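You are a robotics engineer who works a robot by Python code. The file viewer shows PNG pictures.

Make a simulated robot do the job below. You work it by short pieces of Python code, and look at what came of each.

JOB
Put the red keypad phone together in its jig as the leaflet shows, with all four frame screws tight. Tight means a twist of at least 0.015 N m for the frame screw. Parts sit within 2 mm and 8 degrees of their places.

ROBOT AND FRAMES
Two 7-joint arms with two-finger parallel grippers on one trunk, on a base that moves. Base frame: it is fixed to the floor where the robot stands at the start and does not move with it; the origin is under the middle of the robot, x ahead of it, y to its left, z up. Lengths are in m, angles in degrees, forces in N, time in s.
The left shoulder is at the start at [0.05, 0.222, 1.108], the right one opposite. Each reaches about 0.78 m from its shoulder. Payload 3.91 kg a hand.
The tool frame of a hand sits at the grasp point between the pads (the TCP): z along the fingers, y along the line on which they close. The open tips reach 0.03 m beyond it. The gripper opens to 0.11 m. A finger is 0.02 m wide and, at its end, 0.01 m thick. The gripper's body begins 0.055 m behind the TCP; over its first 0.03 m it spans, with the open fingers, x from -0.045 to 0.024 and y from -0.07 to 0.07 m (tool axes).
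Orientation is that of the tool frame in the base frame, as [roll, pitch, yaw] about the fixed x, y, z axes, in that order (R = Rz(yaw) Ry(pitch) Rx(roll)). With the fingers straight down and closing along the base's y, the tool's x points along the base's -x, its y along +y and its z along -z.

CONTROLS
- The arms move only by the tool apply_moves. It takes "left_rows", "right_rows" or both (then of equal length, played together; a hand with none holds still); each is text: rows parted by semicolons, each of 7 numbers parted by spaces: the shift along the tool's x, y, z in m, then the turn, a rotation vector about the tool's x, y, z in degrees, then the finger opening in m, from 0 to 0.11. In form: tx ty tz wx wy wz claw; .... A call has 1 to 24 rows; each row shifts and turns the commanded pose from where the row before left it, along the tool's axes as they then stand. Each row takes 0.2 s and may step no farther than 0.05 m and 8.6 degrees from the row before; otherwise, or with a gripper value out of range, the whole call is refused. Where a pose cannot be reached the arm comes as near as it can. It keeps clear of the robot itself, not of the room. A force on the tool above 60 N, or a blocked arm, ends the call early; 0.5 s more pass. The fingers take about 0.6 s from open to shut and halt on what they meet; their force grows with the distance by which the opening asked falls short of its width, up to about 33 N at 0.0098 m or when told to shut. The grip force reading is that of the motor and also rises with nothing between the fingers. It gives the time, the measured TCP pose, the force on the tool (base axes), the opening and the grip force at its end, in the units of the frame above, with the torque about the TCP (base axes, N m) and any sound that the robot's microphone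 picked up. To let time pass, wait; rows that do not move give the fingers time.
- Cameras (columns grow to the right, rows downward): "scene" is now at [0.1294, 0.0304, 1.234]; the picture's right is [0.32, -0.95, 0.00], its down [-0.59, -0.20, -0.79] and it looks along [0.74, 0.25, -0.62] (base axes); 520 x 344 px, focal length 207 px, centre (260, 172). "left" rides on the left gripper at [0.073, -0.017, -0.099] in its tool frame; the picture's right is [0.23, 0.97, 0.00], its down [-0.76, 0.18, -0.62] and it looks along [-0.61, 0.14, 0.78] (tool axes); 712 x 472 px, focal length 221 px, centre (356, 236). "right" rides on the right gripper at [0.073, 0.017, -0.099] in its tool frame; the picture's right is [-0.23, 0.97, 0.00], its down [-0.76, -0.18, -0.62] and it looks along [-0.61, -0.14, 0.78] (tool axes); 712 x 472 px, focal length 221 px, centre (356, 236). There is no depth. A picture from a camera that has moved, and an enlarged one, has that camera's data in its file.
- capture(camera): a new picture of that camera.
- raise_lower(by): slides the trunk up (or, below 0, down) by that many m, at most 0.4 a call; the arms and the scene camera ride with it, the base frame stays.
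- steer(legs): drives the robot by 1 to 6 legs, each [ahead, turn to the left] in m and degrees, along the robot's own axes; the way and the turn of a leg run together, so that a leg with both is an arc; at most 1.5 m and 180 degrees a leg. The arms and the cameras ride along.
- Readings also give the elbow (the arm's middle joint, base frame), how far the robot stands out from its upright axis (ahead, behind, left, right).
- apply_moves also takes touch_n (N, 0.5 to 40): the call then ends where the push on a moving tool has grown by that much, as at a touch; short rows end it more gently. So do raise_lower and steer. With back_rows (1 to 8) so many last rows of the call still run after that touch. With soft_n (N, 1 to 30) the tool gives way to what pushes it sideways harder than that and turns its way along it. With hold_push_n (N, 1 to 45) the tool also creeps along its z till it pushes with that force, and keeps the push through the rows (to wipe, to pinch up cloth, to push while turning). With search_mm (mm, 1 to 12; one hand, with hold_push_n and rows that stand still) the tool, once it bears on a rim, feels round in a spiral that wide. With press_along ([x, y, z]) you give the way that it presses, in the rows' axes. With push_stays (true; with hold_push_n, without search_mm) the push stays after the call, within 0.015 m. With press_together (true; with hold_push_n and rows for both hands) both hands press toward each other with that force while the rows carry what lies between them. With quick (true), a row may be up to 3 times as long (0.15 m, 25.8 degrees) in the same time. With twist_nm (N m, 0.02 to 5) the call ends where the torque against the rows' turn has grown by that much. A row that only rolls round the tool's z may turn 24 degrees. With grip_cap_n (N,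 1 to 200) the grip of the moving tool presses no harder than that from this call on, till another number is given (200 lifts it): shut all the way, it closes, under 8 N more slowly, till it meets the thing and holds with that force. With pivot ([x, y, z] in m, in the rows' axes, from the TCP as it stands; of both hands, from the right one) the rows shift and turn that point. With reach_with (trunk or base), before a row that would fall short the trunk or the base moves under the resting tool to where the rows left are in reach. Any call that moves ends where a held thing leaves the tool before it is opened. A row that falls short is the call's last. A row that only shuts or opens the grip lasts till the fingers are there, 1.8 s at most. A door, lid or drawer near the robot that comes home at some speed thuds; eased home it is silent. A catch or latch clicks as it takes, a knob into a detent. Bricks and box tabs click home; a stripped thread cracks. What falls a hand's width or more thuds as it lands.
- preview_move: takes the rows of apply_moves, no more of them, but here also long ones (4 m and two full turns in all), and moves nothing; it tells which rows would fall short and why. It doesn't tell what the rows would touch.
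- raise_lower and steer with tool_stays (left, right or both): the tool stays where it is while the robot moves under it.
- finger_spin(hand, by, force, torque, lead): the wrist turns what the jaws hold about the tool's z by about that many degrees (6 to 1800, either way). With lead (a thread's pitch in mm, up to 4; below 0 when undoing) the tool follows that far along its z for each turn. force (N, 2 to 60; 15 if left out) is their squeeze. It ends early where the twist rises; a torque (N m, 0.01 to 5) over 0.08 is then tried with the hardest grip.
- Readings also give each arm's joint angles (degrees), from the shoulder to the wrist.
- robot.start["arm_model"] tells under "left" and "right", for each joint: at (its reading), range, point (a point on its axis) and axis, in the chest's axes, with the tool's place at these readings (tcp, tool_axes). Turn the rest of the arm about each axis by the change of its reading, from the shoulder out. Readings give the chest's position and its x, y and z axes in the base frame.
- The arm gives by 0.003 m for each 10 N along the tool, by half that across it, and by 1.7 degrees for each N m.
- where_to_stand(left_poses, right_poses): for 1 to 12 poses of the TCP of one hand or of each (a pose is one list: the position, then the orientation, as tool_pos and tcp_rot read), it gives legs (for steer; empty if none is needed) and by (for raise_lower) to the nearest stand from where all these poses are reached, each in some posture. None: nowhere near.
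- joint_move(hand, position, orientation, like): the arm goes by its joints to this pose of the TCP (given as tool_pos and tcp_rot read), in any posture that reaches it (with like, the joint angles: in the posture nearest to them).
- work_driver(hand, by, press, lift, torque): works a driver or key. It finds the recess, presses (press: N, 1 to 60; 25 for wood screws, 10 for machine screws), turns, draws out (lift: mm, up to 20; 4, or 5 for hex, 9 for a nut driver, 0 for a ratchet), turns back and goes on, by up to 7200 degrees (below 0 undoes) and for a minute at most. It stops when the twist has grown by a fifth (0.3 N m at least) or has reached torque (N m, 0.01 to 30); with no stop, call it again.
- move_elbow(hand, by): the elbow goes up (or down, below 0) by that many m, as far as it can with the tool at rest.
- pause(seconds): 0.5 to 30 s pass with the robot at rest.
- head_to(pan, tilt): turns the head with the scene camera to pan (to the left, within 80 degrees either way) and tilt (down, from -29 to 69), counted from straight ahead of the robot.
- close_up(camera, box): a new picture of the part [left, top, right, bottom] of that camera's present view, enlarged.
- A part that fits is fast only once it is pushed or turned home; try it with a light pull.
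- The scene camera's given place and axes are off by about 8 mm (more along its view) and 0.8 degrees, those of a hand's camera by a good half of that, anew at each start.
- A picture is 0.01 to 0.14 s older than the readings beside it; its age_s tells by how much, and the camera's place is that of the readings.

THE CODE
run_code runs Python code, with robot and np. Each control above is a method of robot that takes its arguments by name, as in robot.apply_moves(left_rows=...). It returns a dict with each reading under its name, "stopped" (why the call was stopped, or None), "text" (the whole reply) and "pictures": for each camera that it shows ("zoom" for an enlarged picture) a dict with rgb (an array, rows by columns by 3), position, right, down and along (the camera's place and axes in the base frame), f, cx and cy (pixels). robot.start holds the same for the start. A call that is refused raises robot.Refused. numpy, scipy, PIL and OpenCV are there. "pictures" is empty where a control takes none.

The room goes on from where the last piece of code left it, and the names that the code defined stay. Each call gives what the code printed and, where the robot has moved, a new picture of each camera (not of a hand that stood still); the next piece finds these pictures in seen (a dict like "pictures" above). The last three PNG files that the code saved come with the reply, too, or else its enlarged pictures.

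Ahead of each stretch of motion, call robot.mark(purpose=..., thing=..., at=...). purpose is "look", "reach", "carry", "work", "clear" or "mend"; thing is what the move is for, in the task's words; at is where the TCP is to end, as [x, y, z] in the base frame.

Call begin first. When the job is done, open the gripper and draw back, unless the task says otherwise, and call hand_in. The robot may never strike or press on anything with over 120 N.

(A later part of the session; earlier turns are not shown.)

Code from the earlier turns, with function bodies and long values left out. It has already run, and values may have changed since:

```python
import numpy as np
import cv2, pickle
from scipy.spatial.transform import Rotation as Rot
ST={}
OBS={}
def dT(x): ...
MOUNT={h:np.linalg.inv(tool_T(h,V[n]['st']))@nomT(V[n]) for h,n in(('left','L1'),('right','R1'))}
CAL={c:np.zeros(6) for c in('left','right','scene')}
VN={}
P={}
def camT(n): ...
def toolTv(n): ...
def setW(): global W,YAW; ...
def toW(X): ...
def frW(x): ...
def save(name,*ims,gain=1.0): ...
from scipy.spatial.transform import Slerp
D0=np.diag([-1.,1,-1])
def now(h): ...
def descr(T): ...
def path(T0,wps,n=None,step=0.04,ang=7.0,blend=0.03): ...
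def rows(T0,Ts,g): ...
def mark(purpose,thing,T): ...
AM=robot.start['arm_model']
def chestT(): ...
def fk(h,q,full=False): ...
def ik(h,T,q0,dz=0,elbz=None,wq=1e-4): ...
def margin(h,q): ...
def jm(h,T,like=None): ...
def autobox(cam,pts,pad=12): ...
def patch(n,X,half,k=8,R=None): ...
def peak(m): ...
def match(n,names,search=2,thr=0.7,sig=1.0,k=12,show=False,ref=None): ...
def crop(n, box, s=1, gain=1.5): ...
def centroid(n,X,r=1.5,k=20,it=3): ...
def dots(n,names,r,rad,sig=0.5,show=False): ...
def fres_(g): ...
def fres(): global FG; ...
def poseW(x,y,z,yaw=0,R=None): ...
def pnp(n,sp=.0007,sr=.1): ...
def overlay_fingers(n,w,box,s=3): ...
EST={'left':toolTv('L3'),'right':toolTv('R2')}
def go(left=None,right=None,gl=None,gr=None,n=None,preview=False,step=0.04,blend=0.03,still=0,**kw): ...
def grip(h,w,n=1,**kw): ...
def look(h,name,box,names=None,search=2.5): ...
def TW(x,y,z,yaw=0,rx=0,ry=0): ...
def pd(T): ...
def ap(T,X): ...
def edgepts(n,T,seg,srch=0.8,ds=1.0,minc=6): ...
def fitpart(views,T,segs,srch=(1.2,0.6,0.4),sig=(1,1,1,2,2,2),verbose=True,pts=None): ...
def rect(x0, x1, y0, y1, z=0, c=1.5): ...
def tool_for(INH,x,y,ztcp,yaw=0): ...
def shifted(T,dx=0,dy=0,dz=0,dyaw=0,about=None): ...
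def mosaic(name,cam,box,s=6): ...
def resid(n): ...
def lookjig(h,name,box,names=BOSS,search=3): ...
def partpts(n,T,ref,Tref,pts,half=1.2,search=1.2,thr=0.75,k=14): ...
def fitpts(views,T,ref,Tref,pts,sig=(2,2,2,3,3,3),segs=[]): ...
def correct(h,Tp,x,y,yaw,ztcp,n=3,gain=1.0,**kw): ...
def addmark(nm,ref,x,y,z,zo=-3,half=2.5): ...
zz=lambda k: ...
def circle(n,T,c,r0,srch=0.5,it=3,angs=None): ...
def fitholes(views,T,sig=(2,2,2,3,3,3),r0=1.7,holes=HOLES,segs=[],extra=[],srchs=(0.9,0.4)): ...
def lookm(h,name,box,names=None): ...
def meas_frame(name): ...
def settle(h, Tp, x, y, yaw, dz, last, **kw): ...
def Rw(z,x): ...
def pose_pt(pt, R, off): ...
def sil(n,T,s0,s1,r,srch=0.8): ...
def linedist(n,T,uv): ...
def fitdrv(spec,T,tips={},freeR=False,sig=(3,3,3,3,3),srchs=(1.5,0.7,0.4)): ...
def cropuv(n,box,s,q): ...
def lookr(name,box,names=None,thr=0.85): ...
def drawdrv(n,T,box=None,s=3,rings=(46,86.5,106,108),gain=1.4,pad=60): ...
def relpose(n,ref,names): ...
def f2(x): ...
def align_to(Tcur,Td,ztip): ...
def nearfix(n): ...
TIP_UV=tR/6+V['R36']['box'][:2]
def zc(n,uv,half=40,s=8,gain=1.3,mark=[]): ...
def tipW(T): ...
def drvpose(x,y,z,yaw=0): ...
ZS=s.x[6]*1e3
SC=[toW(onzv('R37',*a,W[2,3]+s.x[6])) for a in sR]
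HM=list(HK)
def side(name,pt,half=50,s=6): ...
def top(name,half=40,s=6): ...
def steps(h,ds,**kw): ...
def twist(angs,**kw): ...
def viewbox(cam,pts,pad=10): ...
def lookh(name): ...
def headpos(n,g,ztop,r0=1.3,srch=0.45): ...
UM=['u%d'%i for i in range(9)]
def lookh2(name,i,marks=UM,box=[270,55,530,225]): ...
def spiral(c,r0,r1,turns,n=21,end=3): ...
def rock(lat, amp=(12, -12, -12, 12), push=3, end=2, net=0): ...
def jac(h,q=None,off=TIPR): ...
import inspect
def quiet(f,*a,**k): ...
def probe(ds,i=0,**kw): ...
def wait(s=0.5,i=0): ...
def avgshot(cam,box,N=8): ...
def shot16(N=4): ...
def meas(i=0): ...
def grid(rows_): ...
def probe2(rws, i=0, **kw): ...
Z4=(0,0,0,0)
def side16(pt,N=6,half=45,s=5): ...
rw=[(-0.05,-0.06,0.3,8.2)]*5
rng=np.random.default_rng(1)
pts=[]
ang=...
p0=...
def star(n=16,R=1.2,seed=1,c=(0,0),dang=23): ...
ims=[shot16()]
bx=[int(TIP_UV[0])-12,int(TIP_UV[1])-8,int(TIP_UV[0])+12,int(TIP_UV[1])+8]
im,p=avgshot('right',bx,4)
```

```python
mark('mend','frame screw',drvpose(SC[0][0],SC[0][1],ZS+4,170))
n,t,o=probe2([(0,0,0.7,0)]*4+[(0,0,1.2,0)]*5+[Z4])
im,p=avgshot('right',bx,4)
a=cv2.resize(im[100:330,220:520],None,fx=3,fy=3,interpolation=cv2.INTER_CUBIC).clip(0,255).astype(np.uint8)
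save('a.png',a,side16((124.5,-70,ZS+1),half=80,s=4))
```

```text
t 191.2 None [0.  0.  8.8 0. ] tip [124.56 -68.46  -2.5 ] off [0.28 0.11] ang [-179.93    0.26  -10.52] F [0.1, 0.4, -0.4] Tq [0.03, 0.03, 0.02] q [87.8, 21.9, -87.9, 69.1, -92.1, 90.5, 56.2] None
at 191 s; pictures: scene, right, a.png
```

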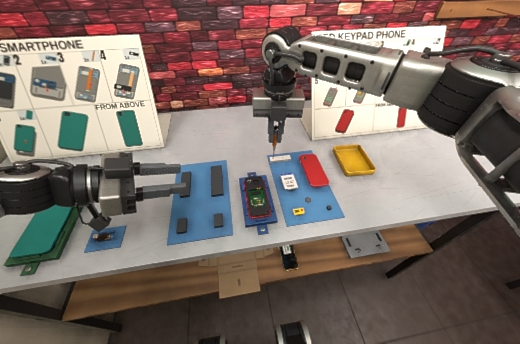

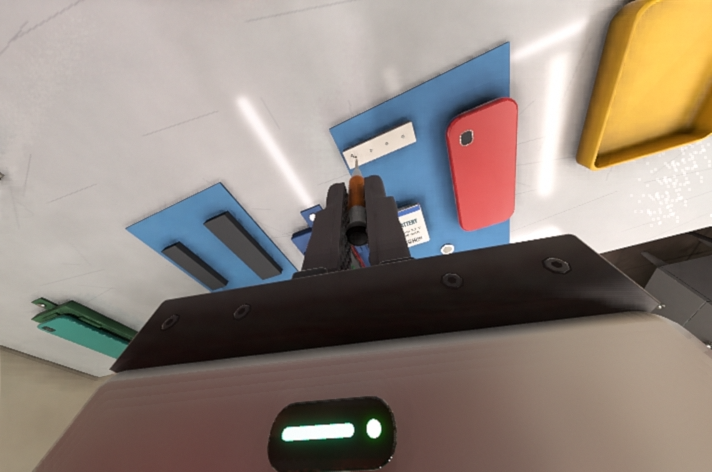

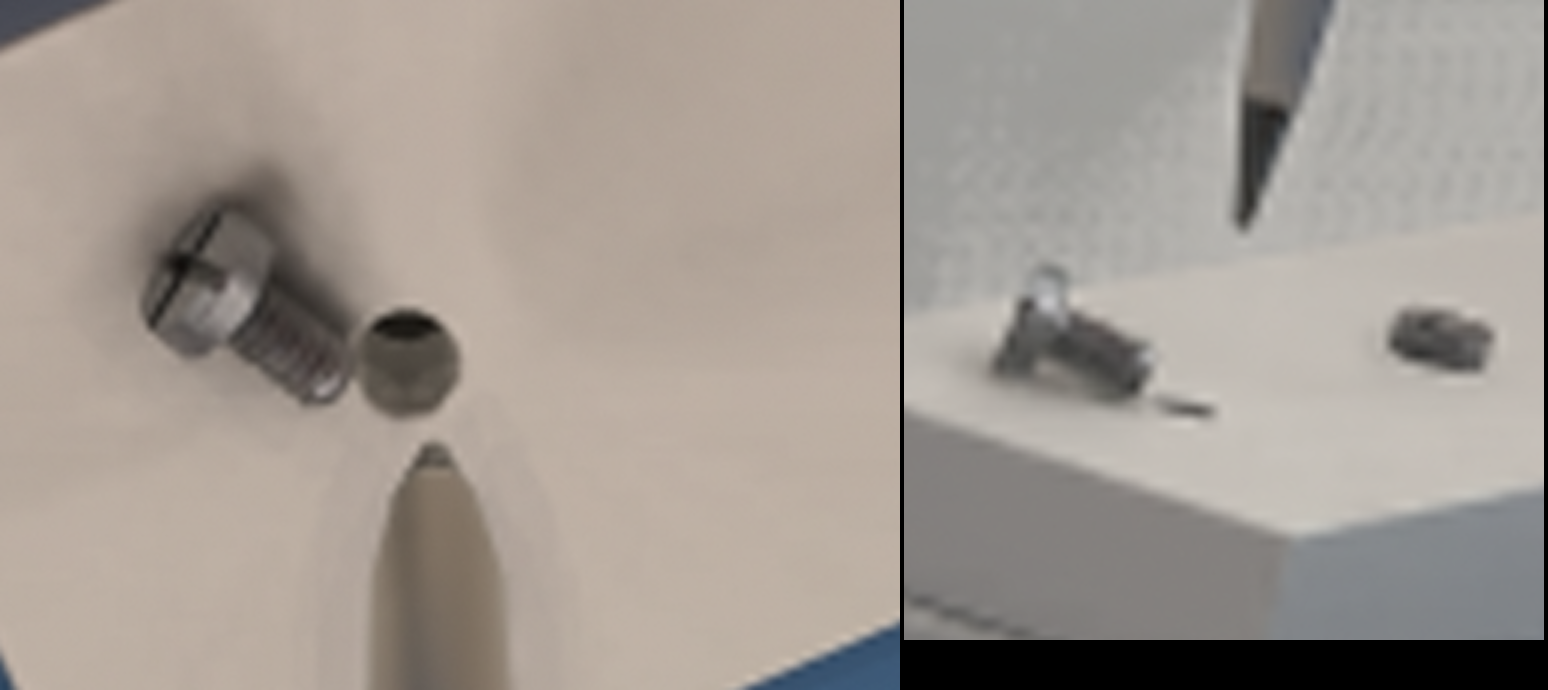

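```python
p=robot.close_up(camera='left',box=[250,160,450,292])['pictures']['zoom']['rgb']
save('a.png',p,gain=1.8)
p=robot.close_up(camera='left',box=[350,150,410,190])['pictures']['zoom']['rgb'][::-1,::-1]
p2=robot.close_up(camera='right',box=[325,165,395,212])['pictures']['zoom']['rgb']
save('b.png',p,p2,gain=1.8)
print(AM['left']['range']);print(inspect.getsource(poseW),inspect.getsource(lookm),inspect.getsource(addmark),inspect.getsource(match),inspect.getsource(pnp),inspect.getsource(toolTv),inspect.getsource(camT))
print({k:(np.round(toW(v),1) if hasattr(v,'shape') else v) for k,v in P.items()})
```

```text
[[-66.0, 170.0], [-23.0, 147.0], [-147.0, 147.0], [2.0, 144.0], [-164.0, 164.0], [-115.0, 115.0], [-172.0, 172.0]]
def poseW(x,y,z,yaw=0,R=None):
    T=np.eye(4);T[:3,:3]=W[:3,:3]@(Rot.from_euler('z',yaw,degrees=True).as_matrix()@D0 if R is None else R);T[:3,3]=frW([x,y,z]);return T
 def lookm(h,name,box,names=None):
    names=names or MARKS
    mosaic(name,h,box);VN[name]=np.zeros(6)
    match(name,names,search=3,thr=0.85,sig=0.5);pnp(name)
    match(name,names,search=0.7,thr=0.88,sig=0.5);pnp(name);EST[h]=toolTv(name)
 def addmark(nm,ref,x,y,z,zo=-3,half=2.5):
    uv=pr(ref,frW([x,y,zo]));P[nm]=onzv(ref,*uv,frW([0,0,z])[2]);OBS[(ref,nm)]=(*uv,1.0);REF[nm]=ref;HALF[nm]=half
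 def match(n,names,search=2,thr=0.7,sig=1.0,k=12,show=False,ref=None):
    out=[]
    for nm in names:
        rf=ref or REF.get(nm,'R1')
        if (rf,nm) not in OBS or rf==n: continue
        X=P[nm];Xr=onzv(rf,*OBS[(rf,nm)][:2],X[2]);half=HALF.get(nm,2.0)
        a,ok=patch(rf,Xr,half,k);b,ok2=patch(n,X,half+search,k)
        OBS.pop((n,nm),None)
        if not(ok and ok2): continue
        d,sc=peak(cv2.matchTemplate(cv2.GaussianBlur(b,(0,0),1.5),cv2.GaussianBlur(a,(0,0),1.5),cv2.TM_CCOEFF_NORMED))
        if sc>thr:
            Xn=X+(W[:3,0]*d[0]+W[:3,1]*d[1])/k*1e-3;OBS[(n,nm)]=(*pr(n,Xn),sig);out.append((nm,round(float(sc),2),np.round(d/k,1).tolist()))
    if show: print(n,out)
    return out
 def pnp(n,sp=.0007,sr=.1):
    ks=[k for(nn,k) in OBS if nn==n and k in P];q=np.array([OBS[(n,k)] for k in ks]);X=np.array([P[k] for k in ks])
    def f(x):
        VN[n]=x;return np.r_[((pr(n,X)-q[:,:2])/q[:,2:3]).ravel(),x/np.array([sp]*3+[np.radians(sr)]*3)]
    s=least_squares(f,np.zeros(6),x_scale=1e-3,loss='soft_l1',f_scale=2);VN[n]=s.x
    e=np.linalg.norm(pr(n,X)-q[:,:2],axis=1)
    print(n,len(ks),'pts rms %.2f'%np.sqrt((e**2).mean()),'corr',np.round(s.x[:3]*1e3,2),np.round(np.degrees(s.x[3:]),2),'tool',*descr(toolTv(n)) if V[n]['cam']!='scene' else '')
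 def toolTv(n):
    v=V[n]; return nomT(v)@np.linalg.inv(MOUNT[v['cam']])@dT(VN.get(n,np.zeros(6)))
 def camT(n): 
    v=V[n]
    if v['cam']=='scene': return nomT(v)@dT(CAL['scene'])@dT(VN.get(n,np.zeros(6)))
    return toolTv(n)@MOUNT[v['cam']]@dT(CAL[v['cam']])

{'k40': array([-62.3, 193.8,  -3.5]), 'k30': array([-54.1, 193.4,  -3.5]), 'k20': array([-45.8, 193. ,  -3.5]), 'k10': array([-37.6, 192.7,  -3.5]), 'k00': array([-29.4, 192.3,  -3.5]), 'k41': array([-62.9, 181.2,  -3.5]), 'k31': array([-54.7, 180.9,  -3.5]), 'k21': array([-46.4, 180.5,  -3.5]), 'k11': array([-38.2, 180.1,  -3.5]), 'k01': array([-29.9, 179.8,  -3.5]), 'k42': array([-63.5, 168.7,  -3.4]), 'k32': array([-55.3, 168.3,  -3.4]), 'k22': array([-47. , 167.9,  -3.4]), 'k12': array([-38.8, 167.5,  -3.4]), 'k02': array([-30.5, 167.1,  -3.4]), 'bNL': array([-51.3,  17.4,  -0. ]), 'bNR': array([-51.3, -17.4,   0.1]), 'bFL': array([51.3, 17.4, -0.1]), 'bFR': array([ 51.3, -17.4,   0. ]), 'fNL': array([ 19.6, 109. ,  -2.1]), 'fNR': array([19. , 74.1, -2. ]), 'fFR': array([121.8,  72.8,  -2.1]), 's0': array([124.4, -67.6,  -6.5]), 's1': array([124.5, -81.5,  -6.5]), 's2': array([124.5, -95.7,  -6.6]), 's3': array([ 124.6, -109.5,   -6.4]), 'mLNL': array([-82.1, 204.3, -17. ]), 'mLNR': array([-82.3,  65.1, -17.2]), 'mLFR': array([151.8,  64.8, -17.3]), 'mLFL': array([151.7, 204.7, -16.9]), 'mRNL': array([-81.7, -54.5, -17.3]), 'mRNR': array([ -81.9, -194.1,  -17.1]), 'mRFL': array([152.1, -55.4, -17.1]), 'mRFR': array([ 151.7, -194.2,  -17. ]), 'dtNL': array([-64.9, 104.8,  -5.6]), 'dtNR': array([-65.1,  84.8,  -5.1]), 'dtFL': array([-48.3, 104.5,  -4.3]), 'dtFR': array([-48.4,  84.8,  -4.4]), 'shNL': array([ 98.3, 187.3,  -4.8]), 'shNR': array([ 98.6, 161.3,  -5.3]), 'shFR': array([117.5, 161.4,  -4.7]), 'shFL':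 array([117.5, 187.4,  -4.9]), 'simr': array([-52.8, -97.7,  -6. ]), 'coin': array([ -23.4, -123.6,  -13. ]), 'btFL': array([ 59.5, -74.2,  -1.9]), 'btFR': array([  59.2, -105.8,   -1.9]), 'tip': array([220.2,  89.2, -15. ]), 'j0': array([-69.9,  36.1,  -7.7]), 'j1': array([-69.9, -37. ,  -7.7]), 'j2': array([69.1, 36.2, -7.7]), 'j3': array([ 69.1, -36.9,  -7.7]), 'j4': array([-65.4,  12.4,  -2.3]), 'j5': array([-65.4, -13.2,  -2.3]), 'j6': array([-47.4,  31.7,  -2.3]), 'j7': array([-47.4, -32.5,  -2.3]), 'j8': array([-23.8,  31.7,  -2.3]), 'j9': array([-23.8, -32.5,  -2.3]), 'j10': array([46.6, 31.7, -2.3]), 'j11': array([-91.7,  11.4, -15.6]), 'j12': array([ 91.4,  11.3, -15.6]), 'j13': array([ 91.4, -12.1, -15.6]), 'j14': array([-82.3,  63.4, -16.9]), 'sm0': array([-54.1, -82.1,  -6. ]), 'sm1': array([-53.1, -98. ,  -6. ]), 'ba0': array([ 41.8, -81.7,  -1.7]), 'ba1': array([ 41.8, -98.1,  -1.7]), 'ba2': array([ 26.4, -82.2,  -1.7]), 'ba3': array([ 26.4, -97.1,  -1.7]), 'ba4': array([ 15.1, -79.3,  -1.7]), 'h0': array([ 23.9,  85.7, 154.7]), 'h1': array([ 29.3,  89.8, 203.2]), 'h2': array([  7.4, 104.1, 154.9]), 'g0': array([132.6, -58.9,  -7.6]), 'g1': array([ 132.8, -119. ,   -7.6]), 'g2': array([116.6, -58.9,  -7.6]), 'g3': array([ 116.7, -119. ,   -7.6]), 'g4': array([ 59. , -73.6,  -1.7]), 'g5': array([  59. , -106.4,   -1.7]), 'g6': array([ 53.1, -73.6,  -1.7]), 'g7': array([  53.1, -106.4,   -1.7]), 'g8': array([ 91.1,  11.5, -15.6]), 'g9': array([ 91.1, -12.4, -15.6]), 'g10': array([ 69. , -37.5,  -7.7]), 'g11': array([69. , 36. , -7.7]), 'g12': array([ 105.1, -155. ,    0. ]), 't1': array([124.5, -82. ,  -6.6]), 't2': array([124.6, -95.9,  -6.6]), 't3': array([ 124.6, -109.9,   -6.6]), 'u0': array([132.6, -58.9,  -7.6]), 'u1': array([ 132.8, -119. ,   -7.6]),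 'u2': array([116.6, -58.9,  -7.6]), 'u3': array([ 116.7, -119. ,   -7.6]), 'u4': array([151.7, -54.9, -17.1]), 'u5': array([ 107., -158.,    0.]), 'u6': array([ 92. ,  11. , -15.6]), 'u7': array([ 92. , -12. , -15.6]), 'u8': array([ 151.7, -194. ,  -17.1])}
at 191 s; pictures: a.png, b.png
```

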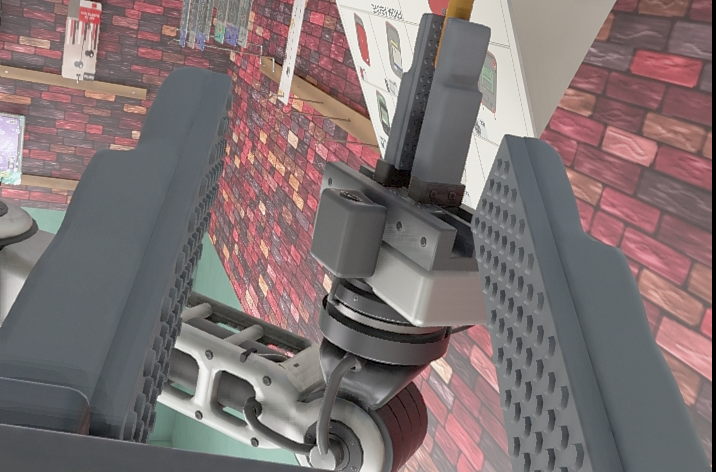

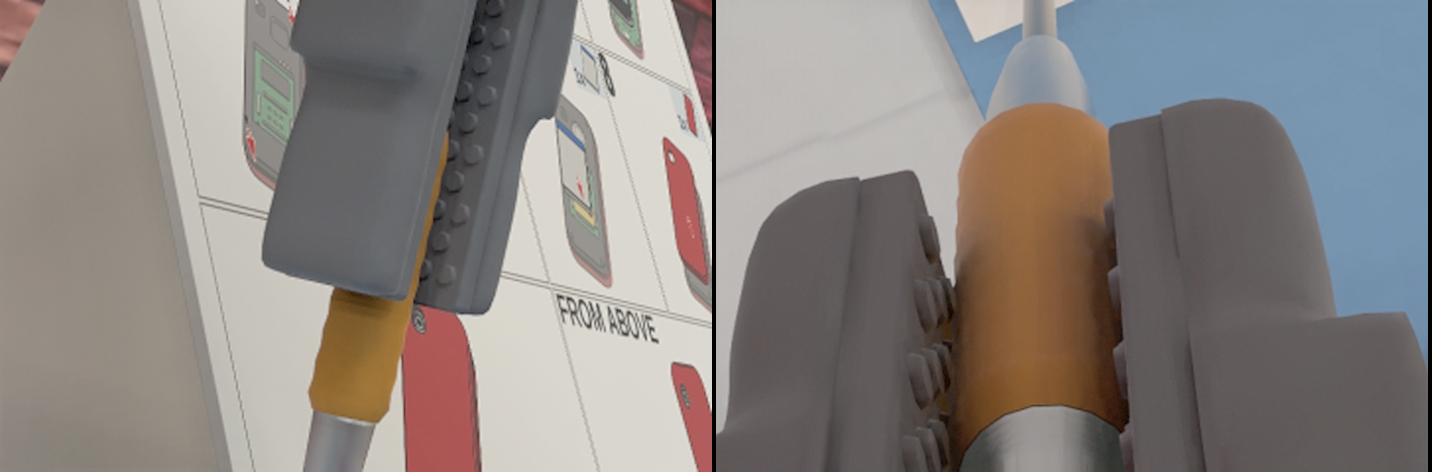

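```python
YS=-50.
GP=np.array([6.5e-3,0,30e-3])   # screw axis at the level of the fingertips, tool frame
def pinchpose(x,y,z,yaw=YS,gp=None): return pose_pt((x,y,z),Rot.from_euler('z',yaw,degrees=True).as_matrix()@D0,GP if gp is None else gp)
ZH=-7.6
TL1=pinchpose(SC[3][0],SC[3][1],ZH+12)
TRP=drvpose(20,-262,40,170)
print(descr(TL1),descr(EST['left']),descr(now('left')))
for q0 in ([79,15,-89,80,79,-89,130],[85,20,-100,80,-90,90,-45]):
    q,e,el=ik('left',TL1,np.array(q0,float));print(np.round(q,1),e,el)
Rmid=Slerp([0,1],Rot.from_matrix([EST['left'][:3,:3],TL1[:3,:3]]))(0.75).as_matrix()
Tm=np.eye(4);Tm[:3,:3]=Rmid;Tm[:3,3]=frW([85,10,115])
print(np.degrees((Rot.from_matrix(EST['left'][:3,:3]).inv()*Rot.from_matrix(TL1[:3,:3])).magnitude()))
r=go(left=[Tm,shifted(TL1,0,0,35),TL1],preview=True,n=24) if 0 else None
try:
    r=robot.preview_move(left_rows=rows(EST['left'],[Tm,shifted(TL1,0,0,35),TL1],0.008));print(r['text'])
except Exception as e: print(e)
r=robot.preview_move(right_rows=rows(EST['right'],[shifted(EST['right'],0,0,30),TRP],0));print(r['text'])
```

```text
(array([ 124.57, -109.92,    4.43]), array([  0.,   0., -50.])) (array([ -0., 178.,  97.]), array([ -0., -70., -75.])) (array([  1.77, 176.52,  97.81]), array([ -0.53, -69.95, -74.2 ]))
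[ 78.6 -23.  -90.   26.8  80.7 -74.3   1.9] 34.62723106631384 [ 0.3109  0.0875 -0.0524]
[  80.6  -23.   -96.8   29.3  -94.8   72.7 -172. ] 36.78177136872897 [ 0.3122  0.0877 -0.046 ]
73.7904164732424
left hand would fall short: row 2, 3 (row 2: the arm would meet the other arm; short by 0.092 m and 11.0 degrees; no clear posture reaches the last pose from here; it does with the base 0.2 m ahead and 0.0 to the left; with reach_with the robot looks for a place from which the rows are in reach)
every row is in reach
at 191 s; pictures: scene
```

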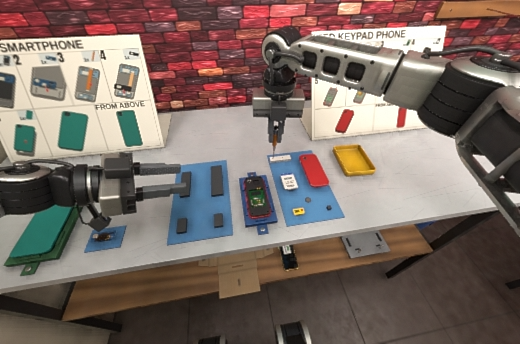

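```python
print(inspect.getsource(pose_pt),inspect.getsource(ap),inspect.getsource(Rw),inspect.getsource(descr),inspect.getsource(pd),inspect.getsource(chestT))
GP=np.array([7.5,0,30.])
def Rp(yaw,tilt): return Rot.from_euler('z',yaw,degrees=True).as_matrix()@D0@Rot.from_euler('y',-tilt,degrees=True).as_matrix()
def pinchpose(x,y,z,yaw=-40,tilt=0,gp=None): return pose_pt((x,y,z),Rp(yaw,tilt),GP if gp is None else gp)
print(Rp(-40,10))
for i in (3,1):
  for tilt in (0,4,8,12):
    T=pinchpose(SC[i][0],SC[i][1],ZH,-40,tilt)
    for q0 in ([79,0,-89,50,79,-89,20],):
        q,e,el=ik('left',T,np.array(q0,float));print(i,tilt,np.round(q,1),round(e,1),el)
```

```text
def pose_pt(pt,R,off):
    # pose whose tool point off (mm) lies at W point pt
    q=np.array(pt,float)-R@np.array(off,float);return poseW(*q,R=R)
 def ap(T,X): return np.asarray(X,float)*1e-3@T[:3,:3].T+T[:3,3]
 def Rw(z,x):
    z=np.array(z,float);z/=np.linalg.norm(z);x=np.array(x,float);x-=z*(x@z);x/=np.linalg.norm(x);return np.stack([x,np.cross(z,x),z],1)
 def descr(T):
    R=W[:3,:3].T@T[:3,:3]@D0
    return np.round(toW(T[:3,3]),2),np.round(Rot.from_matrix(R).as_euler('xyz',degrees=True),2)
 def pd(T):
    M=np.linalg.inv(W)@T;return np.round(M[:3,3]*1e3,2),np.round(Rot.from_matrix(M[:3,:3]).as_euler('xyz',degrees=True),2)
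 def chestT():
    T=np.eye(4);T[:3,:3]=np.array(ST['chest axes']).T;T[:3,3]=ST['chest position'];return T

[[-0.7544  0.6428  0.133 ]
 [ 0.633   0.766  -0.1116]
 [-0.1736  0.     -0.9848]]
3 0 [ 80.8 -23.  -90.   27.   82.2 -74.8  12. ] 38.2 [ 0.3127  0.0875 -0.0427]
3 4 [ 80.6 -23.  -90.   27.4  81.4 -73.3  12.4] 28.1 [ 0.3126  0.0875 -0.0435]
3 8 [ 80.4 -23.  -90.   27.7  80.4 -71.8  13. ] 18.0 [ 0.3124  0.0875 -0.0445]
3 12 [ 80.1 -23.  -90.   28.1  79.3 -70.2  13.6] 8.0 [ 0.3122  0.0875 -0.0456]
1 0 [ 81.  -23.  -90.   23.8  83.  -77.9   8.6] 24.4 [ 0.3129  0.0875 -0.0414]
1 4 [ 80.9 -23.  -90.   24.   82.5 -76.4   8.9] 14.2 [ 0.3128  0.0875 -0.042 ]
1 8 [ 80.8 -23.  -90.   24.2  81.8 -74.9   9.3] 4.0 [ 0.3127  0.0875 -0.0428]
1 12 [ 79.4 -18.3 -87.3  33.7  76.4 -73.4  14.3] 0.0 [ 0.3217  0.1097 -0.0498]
at 191 s; pictures: none, as the robot has not moved
```

```python
GP=np.array([8.8,0,29.9]);TILT=19.;YS=-40.
def pinchpose(x,y,z,yaw=YS,tilt=TILT,gp=None): return pose_pt((x,y,z),Rp(yaw,tilt),GP if gp is None else gp)
for z in (ZH,ZH+10,ZH+40):
    q,e,el=ik('left',pinchpose(SC[3][0],SC[3][1],z),np.array([79,0,-89,50,79,-89,20.]));print(np.round(q,1),round(e,1))
TL1=pinchpose(SC[3][0],SC[3][1],ZH+9)
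Rmid=Slerp([0,1],Rot.from_matrix([EST['left'][:3,:3],TL1[:3,:3]]))(0.7).as_matrix()
Tm=np.eye(4);Tm[:3,:3]=Rmid;Tm[:3,3]=frW([60,20,100])
TRP=drvpose(20,-275,40,170)
wl=[Tm,shifted(TL1,-8,8,25),TL1];wr=[shifted(EST['right'],0,-5,25),TRP]
N=24
Tl=[EST['left']]*2+path(EST['left'],wl,N-2);Tr=path(EST['right'],wr,14)+[TRP]*(N-14)
gl=list(np.linspace(0.045,0.007,18))+[0.007]*6
r=robot.preview_move(left_rows=rows(EST['left'],Tl,gl),right_rows=rows(EST['right'],Tr,0));print(r['text'])
```

```text
[ 78.2 -17.7 -87.4  39.1  71.6 -67.2  20.1] 0.0
[ 79.4 -17.3 -87.5  40.1  72.6 -68.   20.5] 0.0
[ 82.5 -16.6 -85.9  42.2  73.7 -71.   21.3] 0.0
every row is in reach
at 191 s; pictures: scene
```

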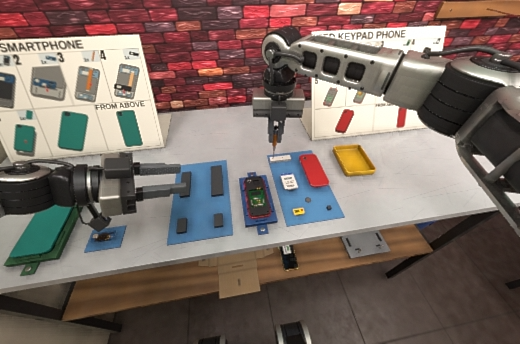

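```python
q=np.array(ST['left_joint angles'],float)
for T in path(EST['left'],wl,40)[::2]:
    q,e,el=ik('left',T,q,wq=1e-3);print(np.round(q),round(e,1),np.round(toW(ap(T,[73,-17,-99]))),np.round(toW(ap(T,[10,0,30]))))
```

```text
[  95.   67. -122.  116.   -2.   21.   72.] 0.0 [-47. 287.  62.] [  7. 154.  77.]
[  96.   66. -123.  116.   -2.   19.   73.] 0.0 [-47. 283.  64.] [  8. 150.  77.]
[  99.   64. -125.  117.   -2.   16.   76.] 0.0 [-47. 276.  68.] [ 11. 143.  76.]
[ 103.   60. -128.  118.   -2.   12.   80.] 0.0 [-46. 264.  74.] [ 15. 133.  76.]
[ 107.   55. -132.  119.    0.    7.   84.] 0.0 [-45. 248.  81.] [ 21. 119.  75.]
[ 112.   48. -136.  119.    4.    2.   88.] 0.0 [-44. 228.  90.] [ 28. 104.  74.]
[ 116.   40. -139.  118.    9.   -2.   92.] 0.0 [-42. 209.  99.] [34. 88. 73.]
[ 120.   32. -141.  116.   14.   -4.   96.] 0.0 [-39. 188. 108.] [40. 73. 72.]
[ 123.   23. -143.  114.   19.   -5.  101.] 0.0 [-37. 167. 117.] [47. 58. 71.]
[ 127.   14. -146.  111.   25.   -4.  105.] 0.0 [-33. 145. 125.] [53. 42. 70.]
[ 129.    6. -147.  107.   85.   -3.   55.] 0.1 [-29. 122. 134.] [59. 27. 70.]
[ 123.    8. -137.  102.   99.  -17.   39.] 0.0 [-24.  98. 141.] [65. 10. 68.]
[ 119.    5. -134.   95.  105.  -23.   36.] 0.0 [-16.  71. 139.] [ 75. -11.  61.]
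[ 116.    0. -131.   87.  109.  -29.   34.] 0.0 [ -6.  42. 137.] [ 85. -32.  52.]
[ 112.   -5. -129.   77.  112.  -36.   31.] 0.0 [  4.  14. 134.] [ 94. -54.  44.]
[ 107.  -11. -128.   66.  116.  -42.   28.] 0.0 [ 14. -15. 131.] [104. -76.  36.]
[ 103.  -16. -127.   54.  118.  -49.   24.] 0.0 [ 24. -39. 128.] [113. -94.  28.]
[  99.  -20. -127.   46.  119.  -51.   21.] 0.0 [ 30. -52. 119.] [ 118. -104.   17.]
[  97.  -21. -127.   42.  118.  -52.   20.] 0.0 [ 33. -55. 108.] [ 122. -107.    7.]
[  95.  -22. -127.   40.  118.  -52.   19.] 0.0 [ 35. -57. 103.] [ 124. -109.    2.]
at 191 s; pictures: none, as the robot has not moved
```

```python
TL0=pinchpose(SC[3][0]-12,SC[3][1]+12,45)
q1,e,el=ik('left',TL0,np.array([82,-10,-86,55,74,-72,22.]));print(np.round(q1,1),e)
q0=np.array(ST['left_joint angles'],float)
for s in np.linspace(0,1,11):
    T=chestT()@fk('left',q0+(q1-q0)*s)
    pts=[[73,-17,-99],[100,-17,-110],[10,30,30],[10,-30,30],[24,70,-55],[24,-70,-55]]
    print(round(s,1),np.round(toW(T[:3,3])),[int(toW(ap(T,p_))[2]) for p_ in pts])
```

```text
[ 83.5 -11.4 -85.9  52.5  73.4 -73.3  26.3] 2.297803830925919e-06
0.0 [  1. 177.  98.] [63, 41, 78, 78, 94, 94]
0.1 [ 63. 162. 102.] [68, 46, 84, 79, 105, 93]
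0.2 [118. 144. 109.] [75, 54, 92, 84, 116, 96]
0.3 [163. 124. 115.] [83, 63, 100, 89, 127, 101]
0.4 [198. 100. 120.] [92, 73, 104, 92, 136, 106]
0.5 [220.  74. 120.] [100, 82, 104, 91, 140, 110]
0.6 [228.  44. 116.] [107, 91, 97, 85, 141, 112]
0.7 [221.  12. 108.] [114, 101, 86, 75, 137, 112]
0.8 [200. -24.  96.] [122, 113, 71, 62, 132, 112]
0.9 [163. -60.  85.] [132, 128, 56, 51, 125, 114]
1.0 [111. -97.  76.] [145, 147, 44, 44, 120, 120]
at 191 s; pictures: none, as the robot has not moved
```

```python
TL0=pinchpose(75,-40,55)
q1,e,el=ik('left',TL0,np.array([85,5,-90,80,74,-72,35.]));print(np.round(q1,1),e)
for s in np.linspace(0,1,6):
    T=chestT()@fk('left',q0+(q1-q0)*s)
    print(round(s,1),np.round(toW(T[:3,3])),[int(toW(ap(T,p_))[2]) for p_ in pts])
```

```text
[ 86.4   4.2 -89.4  78.9  74.9 -74.4  37.8] 1.6949552694650068e-06
0.0 [  1. 177.  98.] [63, 41, 78, 78, 94, 94]
0.2 [ 91. 144. 111.] [77, 56, 92, 88, 113, 103]
0.4 [151. 107. 116.] [92, 73, 96, 91, 125, 112]
0.6 [170.  63. 109.] [106, 91, 86, 80, 127, 115]
0.8 [144.  13.  94.] [125, 116, 66, 63, 126, 118]
1.0 [ 74. -39.  86.] [155, 157, 54, 54, 130, 130]
at 191 s; pictures: none, as the robot has not moved
```

```python
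mark('clear','driver',TRP)
go(right=wr,step=0.045)
mark('reach','frame screw',TL1)
TL0=pinchpose(105,-88,45)
q1,e,el=ik('left',TL0,np.array([84,-5,-88,65,74,-72,30.]))
jm('left',TL0,q1);EST['left']=now('left')
TL1=pinchpose(SC[3][0],SC[3][1],ZH+10)
go(left=[shifted(TL1,-3,3,12),TL1],gl=lambda s:0.045-min(1,s*1.3)*0.038,n=6)
```

```text
t 193.4 stopped: None
right [  19.79 -273.89  130.07] [  0.32   0.06 170.01] F [0.6, 0.2, 0.1] Tq [0.01, 0.01, -0.02] w 0.0105 gf 33.2 q [90.0, 63.3, -83.5, 99.7, -89.0, 96.5, 45.0]
  > right joints allow a turn about the tool's z of: [120.0, -210.0]
t 196.4 stopped: None
left [103.66 -87.18  75.54] [  0.26 -19.04 -39.88] F [0.6, 0.2, 0.4] Tq [0.02, 0.04, -0.01] w 0.0453 gf 0.0 q [83.4, -8.4, -85.8, 58.4, 72.4, -74.3, 29.2]
t 197.9 stopped: None
left [ 123.35 -108.29   33.39] [ -0.15 -18.73 -39.88] F [0.2, 0.2, 0.0] Tq [0.02, 0.03, 0.01] w 0.0105 gf 0.0 q [79.3, -17.6, -86.1, 40.0, 71.8, -68.9, 20.3]
  > left joints allow a turn about the tool's z of: [190.0, -150.0]
at 198 s; pictures: scene, right, left
```

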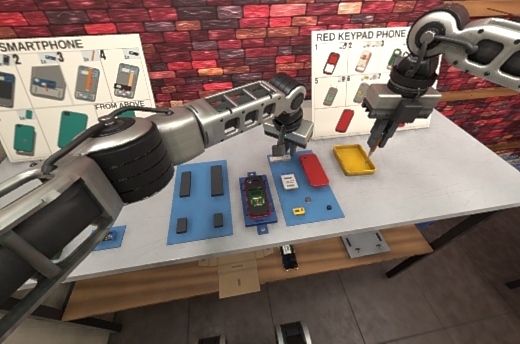

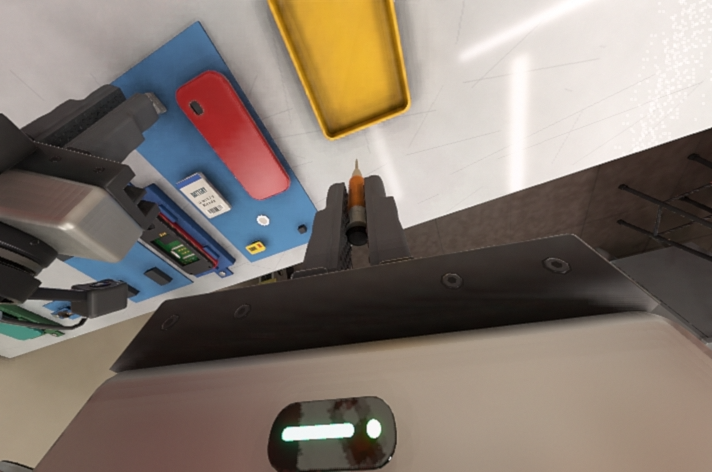

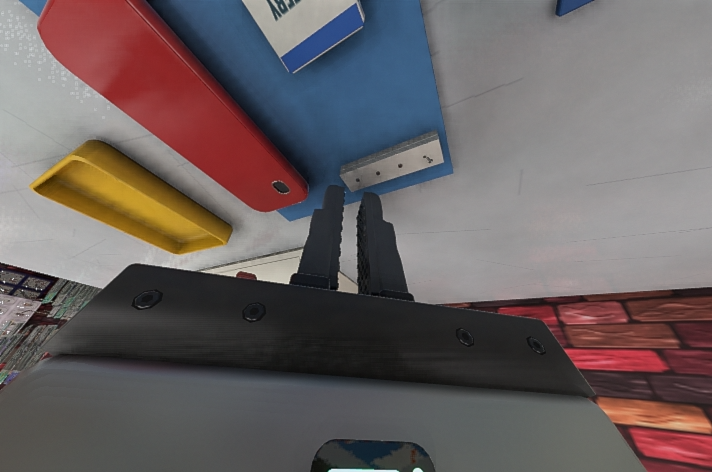

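```python
r=robot.capture(camera='left');print(r['text'][:900])
mosaic('L70','left',[250,0,600,230]);VN['L70']=np.zeros(6)
print(HM,UM)
names=[k for k in set(HM+UM+['mRFL','mRFR','btFL','btFR']) ]
match('L70',names,search=3,thr=0.6,sig=0.7,show=True)
im,p=avgshot('left',[320,150,440,230],4);save('a.png',im.astype(np.uint8),gain=1.5)
im,p=avgshot('left',[335,172,375,200],4);save('b.png',im.astype(np.uint8),gain=1.8);print(p['f'],p['cx'],p['cy'])
```

```text
taken
['g0', 'g1', 'g2', 'g3', 'g4', 'g5', 'g6', 'g7', 'g8', 'g9', 'g10', 'g11', 'g12'] ['u0', 'u1', 'u2', 'u3', 'u4', 'u5', 'u6', 'u7', 'u8']
L70 [('u0', 0.97, [0.4, 1.2]), ('g9', 0.96, [0.6, 0.3]), ('g2', 0.97, [0.8, 1.2]), ('g7', 0.96, [1.4, 2.3]), ('u1', 0.88, [0.2, 2.3]), ('g4', 0.91, [1.4, 1.7]), ('g0', 0.99, [0.5, 1.3]), ('g3', 0.96, [0.4, 2.3]), ('u3', 0.9, [0.4, 2.4]), ('u4', 0.83, [-0.3, 1.2]), ('mRFL', 0.97, [0.4, 1.0]), ('btFR', 0.76, [1.0, 1.9]), ('g1', 0.94, [0.3, 2.2]), ('u2', 0.87, [0.7, 1.1]), ('btFL', 0.86, [1.4, 1.3]), ('g5', 0.76, [1.3, 2.3])]
3542.6 372.0 1036.0
at 198 s; pictures: a.png, b.png
```

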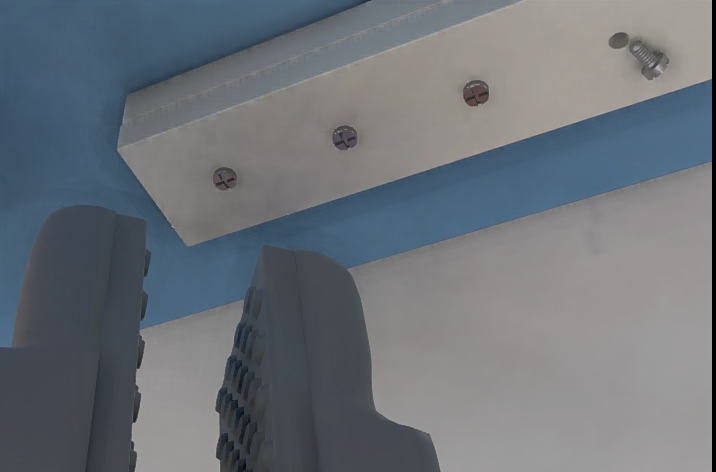

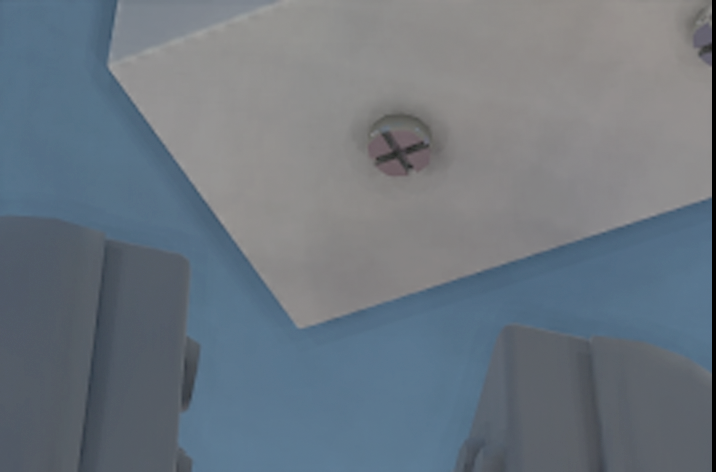

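```python
LH=['g0','g1','g2','g3','g4','g7','g9','mRFL','btFL']
match('L70',LH,search=3,thr=0.8,sig=0.7)
for k in [k for k in OBS if k[0]=='L70' and k[1] not in LH]: OBS.pop(k)
pnp('L70',sp=.002,sr=.15);match('L70',LH,search=0.7,thr=0.8,sig=0.7,show=True);pnp('L70',sp=.002,sr=.15);EST['left']=toolTv('L70')
CT={h:MOUNT[h]@dT(CAL[h]) for h in('left','right')}
def base_uv(p,x,y): k=p['f']/221;return np.array([356+(x+.5-p['cx'])/k,236+(y+.5-p['cy'])/k])
def tool_ray(h,uv):
    C=CT[h];d=C[:3,:3]@np.array([(uv[0]-356)/221,(uv[1]-236)/221,1]);return C[:3,3]*1e3,d
def tool_onz(h,uv,z): o,d=tool_ray(h,uv);return o+d*(z-o[2])/d[2]
def tool_pr(h,X):
    C=CT[h];Y=(np.asarray(X,float)*1e-3-C[:3,3])@C[:3,:3];return np.stack([356+221*Y[...,0]/Y[...,2],236+221*Y[...,1]/Y[...,2]],-1)
print(tool_onz('left',base_uv(p,190,256),30),tool_onz('left',base_uv(p,506,324),30))
Tl_=EST['left'];o,d=tool_ray('left',base_uv(p,399.5,151));o=toW(ap(Tl_,o));d=W[:3,:3].T@Tl_[:3,:3]@d
for z in(-6.3,-6.6): print(o+d*(z-o[2])/d[2])
print('pinch',toW(ap(Tl_,GP)),'corner',toW(ap(Tl_,[9.8,0,30])))
for nm in LH: print(nm,np.round(toW(P[nm]),1))
```

```text
L70 9 pts rms 3.26 corr [-0.19 -1.9  -1.82] [ 0.25  0.27 -0.07] tool [ 121.82 -109.48   35.18] [ -0.42 -18.46 -39.81]
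L70 [('g0', 0.99, [0.2, 0.0]), ('g1', 0.94, [-0.1, 0.0]), ('g2', 0.97, [0.3, 0.0]), ('g3', 0.96, [-0.1, 0.0]), ('g4', 0.9, [0.1, 0.1]), ('g7', 0.96, [-0.0, 0.1]), ('g9', 0.95, [-0.4, -0.1]), ('mRFL', 0.97, [0.0, -0.1]), ('btFL', 0.86, [0.0, -0.2])]
L70 9 pts rms 3.11 corr [-0.18 -1.9  -1.81] [ 0.25  0.25 -0.07] tool [ 121.81 -109.48   35.17] [ -0.42 -18.49 -39.81]
[ 9.7931 -6.1015 30.    ] [ 9.7155  6.1071 30.    ]
[ 124.3422 -109.7323   -6.3   ]
[ 124.58   -109.8782   -6.6   ]
pinch [ 122.5454 -110.3727    4.0195] corner [ 121.8408 -109.7864    3.6076]
g0 [132.6 -58.9  -7.6]
g1 [ 132.8 -119.    -7.6]
g2 [116.6 -58.9  -7.6]
g3 [ 116.7 -119.    -7.6]
g4 [ 59.  -73.6  -1.7]
g7 [  53.1 -106.4   -1.7]
g9 [ 91.1 -12.4 -15.6]
mRFL [152.1 -55.4 -17.1]
btFL [ 59.5 -74.2  -1.9]
at 198 s; pictures: none, as the robot has not moved
```

```python
for k in [k for k in OBS if k[0]=='L70' and k[1] not in ('g0','g1','g2','g3','mRFL')]: OBS.pop(k)
pnp('L70',sp=.003,sr=.08);EST['left']=toolTv('L70')
VM=[]
for i,(x,y,z,hf) in enumerate([(132.6,-58.9,-7.6,2.5),(132.8,-119,-7.6,2.5),(116.6,-58.9,-7.6,2.5),(116.7,-119,-7.6,2.5),(152,-55,-17.1,3),(59,-73.6,-1.7,2.5),(59,-106.4,-1.7,2.5),(53.1,-106.4,-1.7,2.5),(91.1,-12.4,-15.6,2.5),(105,-155,0,5),(124.5,-82,-6.6,2),(124.55,-95.9,-6.6,2),(124.5,-68,-7.6,1.6)]):
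    addmark('v%d'%i,'L70',x,y,z,zo=z,half=hf);VM.append('v%d'%i)
def lookv(name,marks=None,box=[250,0,600,230],thr=0.85):
    marks=marks or VM
    mosaic(name,'left',box);VN[name]=np.zeros(6)
    match(name,marks,search=3.5,thr=thr,sig=0.7);pnp(name,sp=.003,sr=.15)
    match(name,marks,search=0.7,thr=thr,sig=0.7);pnp(name,sp=.003,sr=.15);EST['left']=toolTv(name)
    print('pinch',np.round(toW(ap(EST['left'],GP)),2),'corners z',[round(toW(ap(EST['left'],[9.8,s,30]))[2],2) for s in(-2,2)])
o,d=tool_ray('left',base_uv(p,399.5,151));o=toW(ap(EST['left'],o));d=W[:3,:3].T@EST['left'][:3,:3]@d
S3=o+d*(-6.4-o[2])/d[2];print(S3,toW(ap(EST['left'],GP)))
GP=np.array([8.7,0,30.])
T=pinchpose(S3[0],S3[1],ZH+0.36+2.0)
mark('reach','frame screw',pinchpose(S3[0],S3[1],ZH+0.36))
go(left=[T],gl=0.0062,n=4,still=1)
lookv('L71')
im,p=avgshot('left',[335,172,375,200],4);save('b.png',im.astype(np.uint8),gain=1.8)
```

```text
L70 5 pts rms 0.67 corr [ 0.02 -2.05 -1.86] [ 0.02 -0.02 -0.17] tool [ 121.56 -109.47   35.15] [ -0.22 -18.75 -39.71]
[ 124.3988 -109.7794   -6.4   ] [ 122.4655 -110.3713    4.0098]
t 199.8 stopped: None
left [ 125.89 -109.45   24.29] [ -0.09 -19.12 -40.15] F [1.0, -0.1, -0.2] Tq [-0.04, 0.02, -0.08] w 0.0073 gf 0.1 q [78.2, -18.0, -86.4, 38.6, 71.2, -67.5, 19.2]
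  > left joints allow a turn about the tool's z of: [190.0, -160.0]
L71 11 pts rms 0.46 corr [ 1.22 -1.02 -1.9 ] [-0.04  0.06 -0.07] tool [ 123.88 -109.08   25.69] [ -0.08 -19.06 -40.08]
L71 11 pts rms 0.39 corr [ 1.22 -1.03 -1.88] [-0.04  0.04 -0.06] tool [ 123.88 -109.09   25.67] [ -0.08 -19.08 -40.09]
pinch [ 125.06 -110.14   -5.52] corners z [np.float64(-5.88), np.float64(-5.88)]
at 200 s; pictures: scene, left, b.png
```

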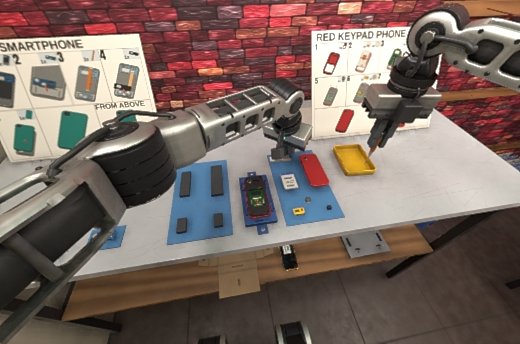

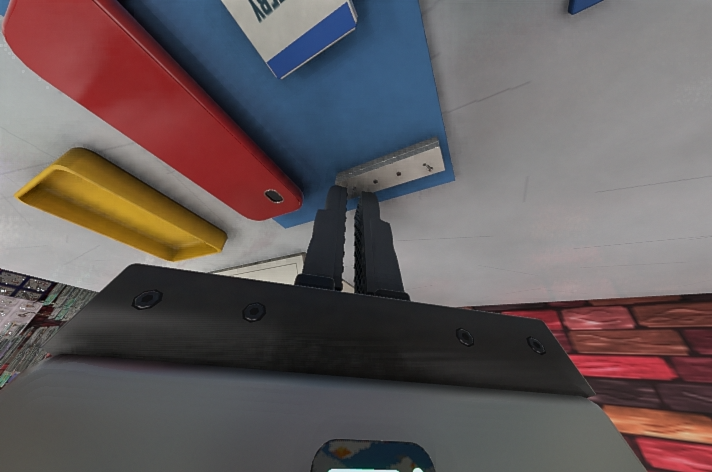

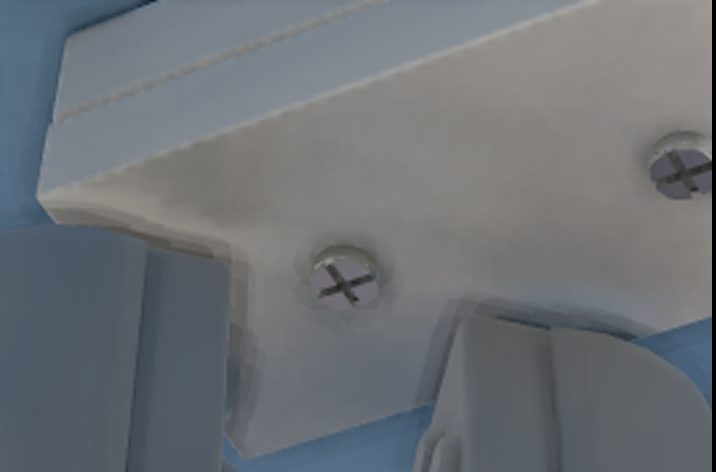

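```python
def off_s(S,T=None):
    T=EST['left'] if T is None else T;c=toW(ap(T,[9.8,0,30]));R=W[:3,:3].T@T[:3,:3];ey=R[:2,1]/np.linalg.norm(R[:2,1]);ex=R[:2,0]/np.linalg.norm(R[:2,0]);d=np.array(S[:2])-c[:2]
    return np.array([-d@ex,d@ey,c[2]]),ex,ey
o,ex,ey=off_s(S3);print(o)
d=ex*(1.1-o[0])+ey*o[1]
steps('left',[(d[0]/2,d[1]/2,-0.8),(d[0]/2,d[1]/2,-0.7),(0,0,0),(0,0,0),(0,0,0)])
print(ST['left_mean force'])
lookv('L72');print(off_s(S3)[0])
im,p=avgshot('left',[335,172,375,200],4);save('b.png',im.astype(np.uint8),gain=1.8)
```

```text
[ 0.2989 -0.1537 -5.882 ]
t 200.9 stopped: None
left [ 124.81 -108.23   23.48] [ -0.13 -19.07 -40.25] F [0.1, -0.4, -0.5] Tq [0.02, -0.03, -0.01] w 0.0073 gf 0.1 q [78.1, -17.5, -86.5, 39.5, 71.0, -67.5, 19.6]
  > left joints allow a turn about the tool's z of: [190.0, -160.0]
[-0.11, -0.22, 0.15]
L72 11 pts rms 0.69 corr [ 1.08 -0.87 -1.62] [-0.12 -0.01 -0.16] tool [ 123.07 -107.89   24.66] [ -0.07 -19.08 -40.08]
L72 11 pts rms 0.68 corr [ 1.08 -0.87 -1.61] [-0.11 -0.02 -0.15] tool [ 123.07 -107.9    24.66] [ -0.08 -19.09 -40.09]
pinch [ 124.26 -108.95   -6.54] corners z [np.float64(-6.9), np.float64(-6.9)]
[ 1.6829 -0.5435 -6.8977]
at 201 s; pictures: scene, b.png
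```

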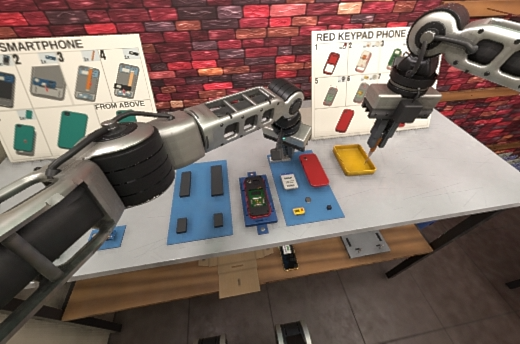

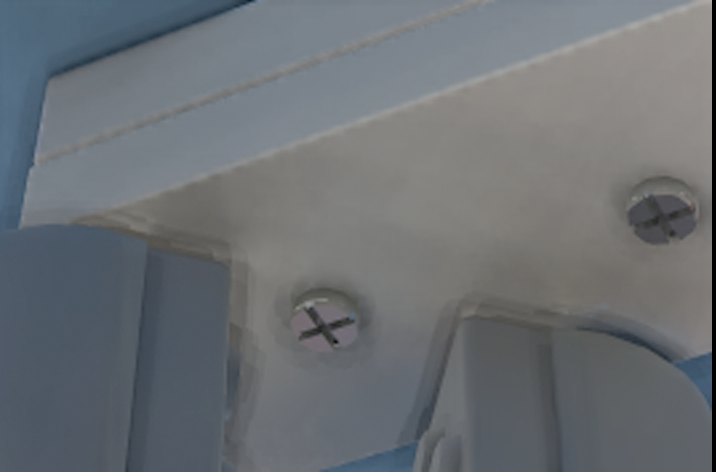

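```python
def shotL(N=3):
    im,p=avgshot('left',[335,172,375,200],N);return (255*(im[170:420,200:500]/255)**(1/1.8)).astype(np.uint8)
o,ex,ey=off_s(S3)
d=ex*(-0.35)+ey*(-0.4)
steps('left',[(d[0]/2,d[1]/2,-0.4),(d[0]/2,d[1]/2,-0.35),(0,0,0),(0,0,0),(0,0,0)])
print(ST['left_mean force'])
lookv('L73');print(off_s(S3)[0])
save('b.png',shotL())
```

```text
t 202.0 stopped: None
left [ 125.62 -108.88   23.46] [ -0.07 -19.1  -40.21] F [-0.9, 0.8, 2.3] Tq [0.04, 0.03, 0.01] w 0.0073 gf 0.8 q [78.1, -18.0, -86.4, 38.5, 71.1, -67.5, 19.2]
  > left joints allow a turn about the tool's z of: [190.0, -160.0]
[-0.6, 0.75, 1.97]
L73 11 pts rms 0.52 corr [ 1.21 -0.89 -1.49] [-0.12  0.07 -0.12] tool [ 123.81 -108.5    24.48] [  0.   -19.03 -40.08]
L73 11 pts rms 0.51 corr [ 1.21 -0.88 -1.49] [-0.12  0.07 -0.12] tool [ 123.81 -108.5    24.47] [  0.   -19.03 -40.08]
pinch [ 125.   -109.5    -6.72] corners z [np.float64(-7.08), np.float64(-7.08)]
[ 0.7556 -0.5995 -7.0827]
at 202 s; pictures: scene, b.png
```

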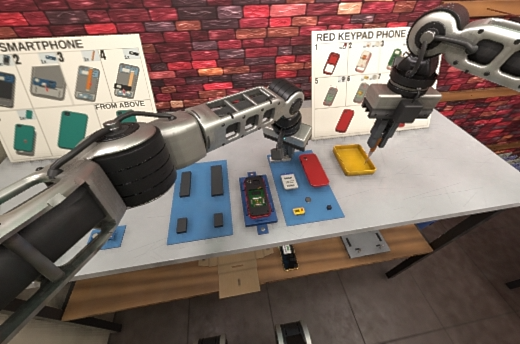

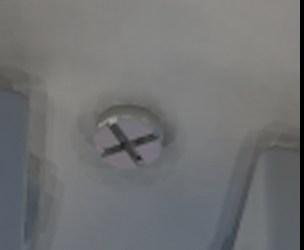

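```python
o,ex,ey=off_s(S3)
d=ey*(-0.45)
steps('left',[(d[0],d[1],0.1),(0,0,0),(0,0,0),(0,0,0)])
print(ST['left_mean force'])
lookv('L74');o=off_s(S3)[0];print(o)
a=shotL()
if abs(o[1])<0.65 and 0.3<o[0]<1.9 and o[2]<-6.8:
    mark('work','frame screw',EST['left'])
    grip('left',0.0010,grip_cap_n=6)
    lookv('L75');print(off_s(S3)[0])
save('b.png',a,shotL())
```

```text
t 202.9 stopped: None
left [ 125.36 -109.33   23.46] [ -0.06 -19.1  -40.23] F [-1.4, 1.3, 2.3] Tq [0.04, 0.03, 0.01] w 0.0074 gf 0.6 q [78.1, -18.1, -86.4, 38.4, 71.1, -67.5, 19.2]
  > left joints allow a turn about the tool's z of: [190.0, -160.0]
[-1.04, 1.6, 2.59]
L74 11 pts rms 0.49 corr [ 1.23 -0.89 -1.52] [-0.11  0.08 -0.12] tool [ 123.51 -108.94   24.49] [  0.   -19.01 -40.1 ]
L74 11 pts rms 0.45 corr [ 1.23 -0.89 -1.51] [-0.1   0.07 -0.12] tool [ 123.51 -108.94   24.48] [ -0.   -19.03 -40.1 ]
pinch [ 124.7  -109.95   -6.71] corners z [np.float64(-7.07), np.float64(-7.07)]
[ 0.6982 -0.0679 -7.0728]
t 203.5 stopped: None
left [ 125.45 -108.95   24.  ] [  0.07 -19.1  -40.25] F [-0.9, 2.8, 4.6] Tq [0.09, 0.01, -0.04] w 0.0 gf 0.3 q [78.1, -18.0, -86.4, 38.5, 71.0, -67.6, 19.3]
  > left joints allow a turn about the tool's z of: [190.0, -160.0]
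L75 12 pts rms 0.49 corr [ 1.27 -0.82 -1.54] [-0.11  0.05 -0.12] tool [ 123.62 -108.48   25.04] [  0.14 -19.05 -40.12]
L75 12 pts rms 0.48 corr [ 1.26 -0.82 -1.53] [-0.1   0.05 -0.11] tool [ 123.63 -108.49   25.03] [  0.13 -19.05 -40.13]
pinch [ 124.87 -109.44   -6.17] corners z [np.float64(-6.53), np.float64(-6.52)]
[ 0.892  -0.5627 -6.5244]
at 204 s; pictures: scene, left, b.png
```

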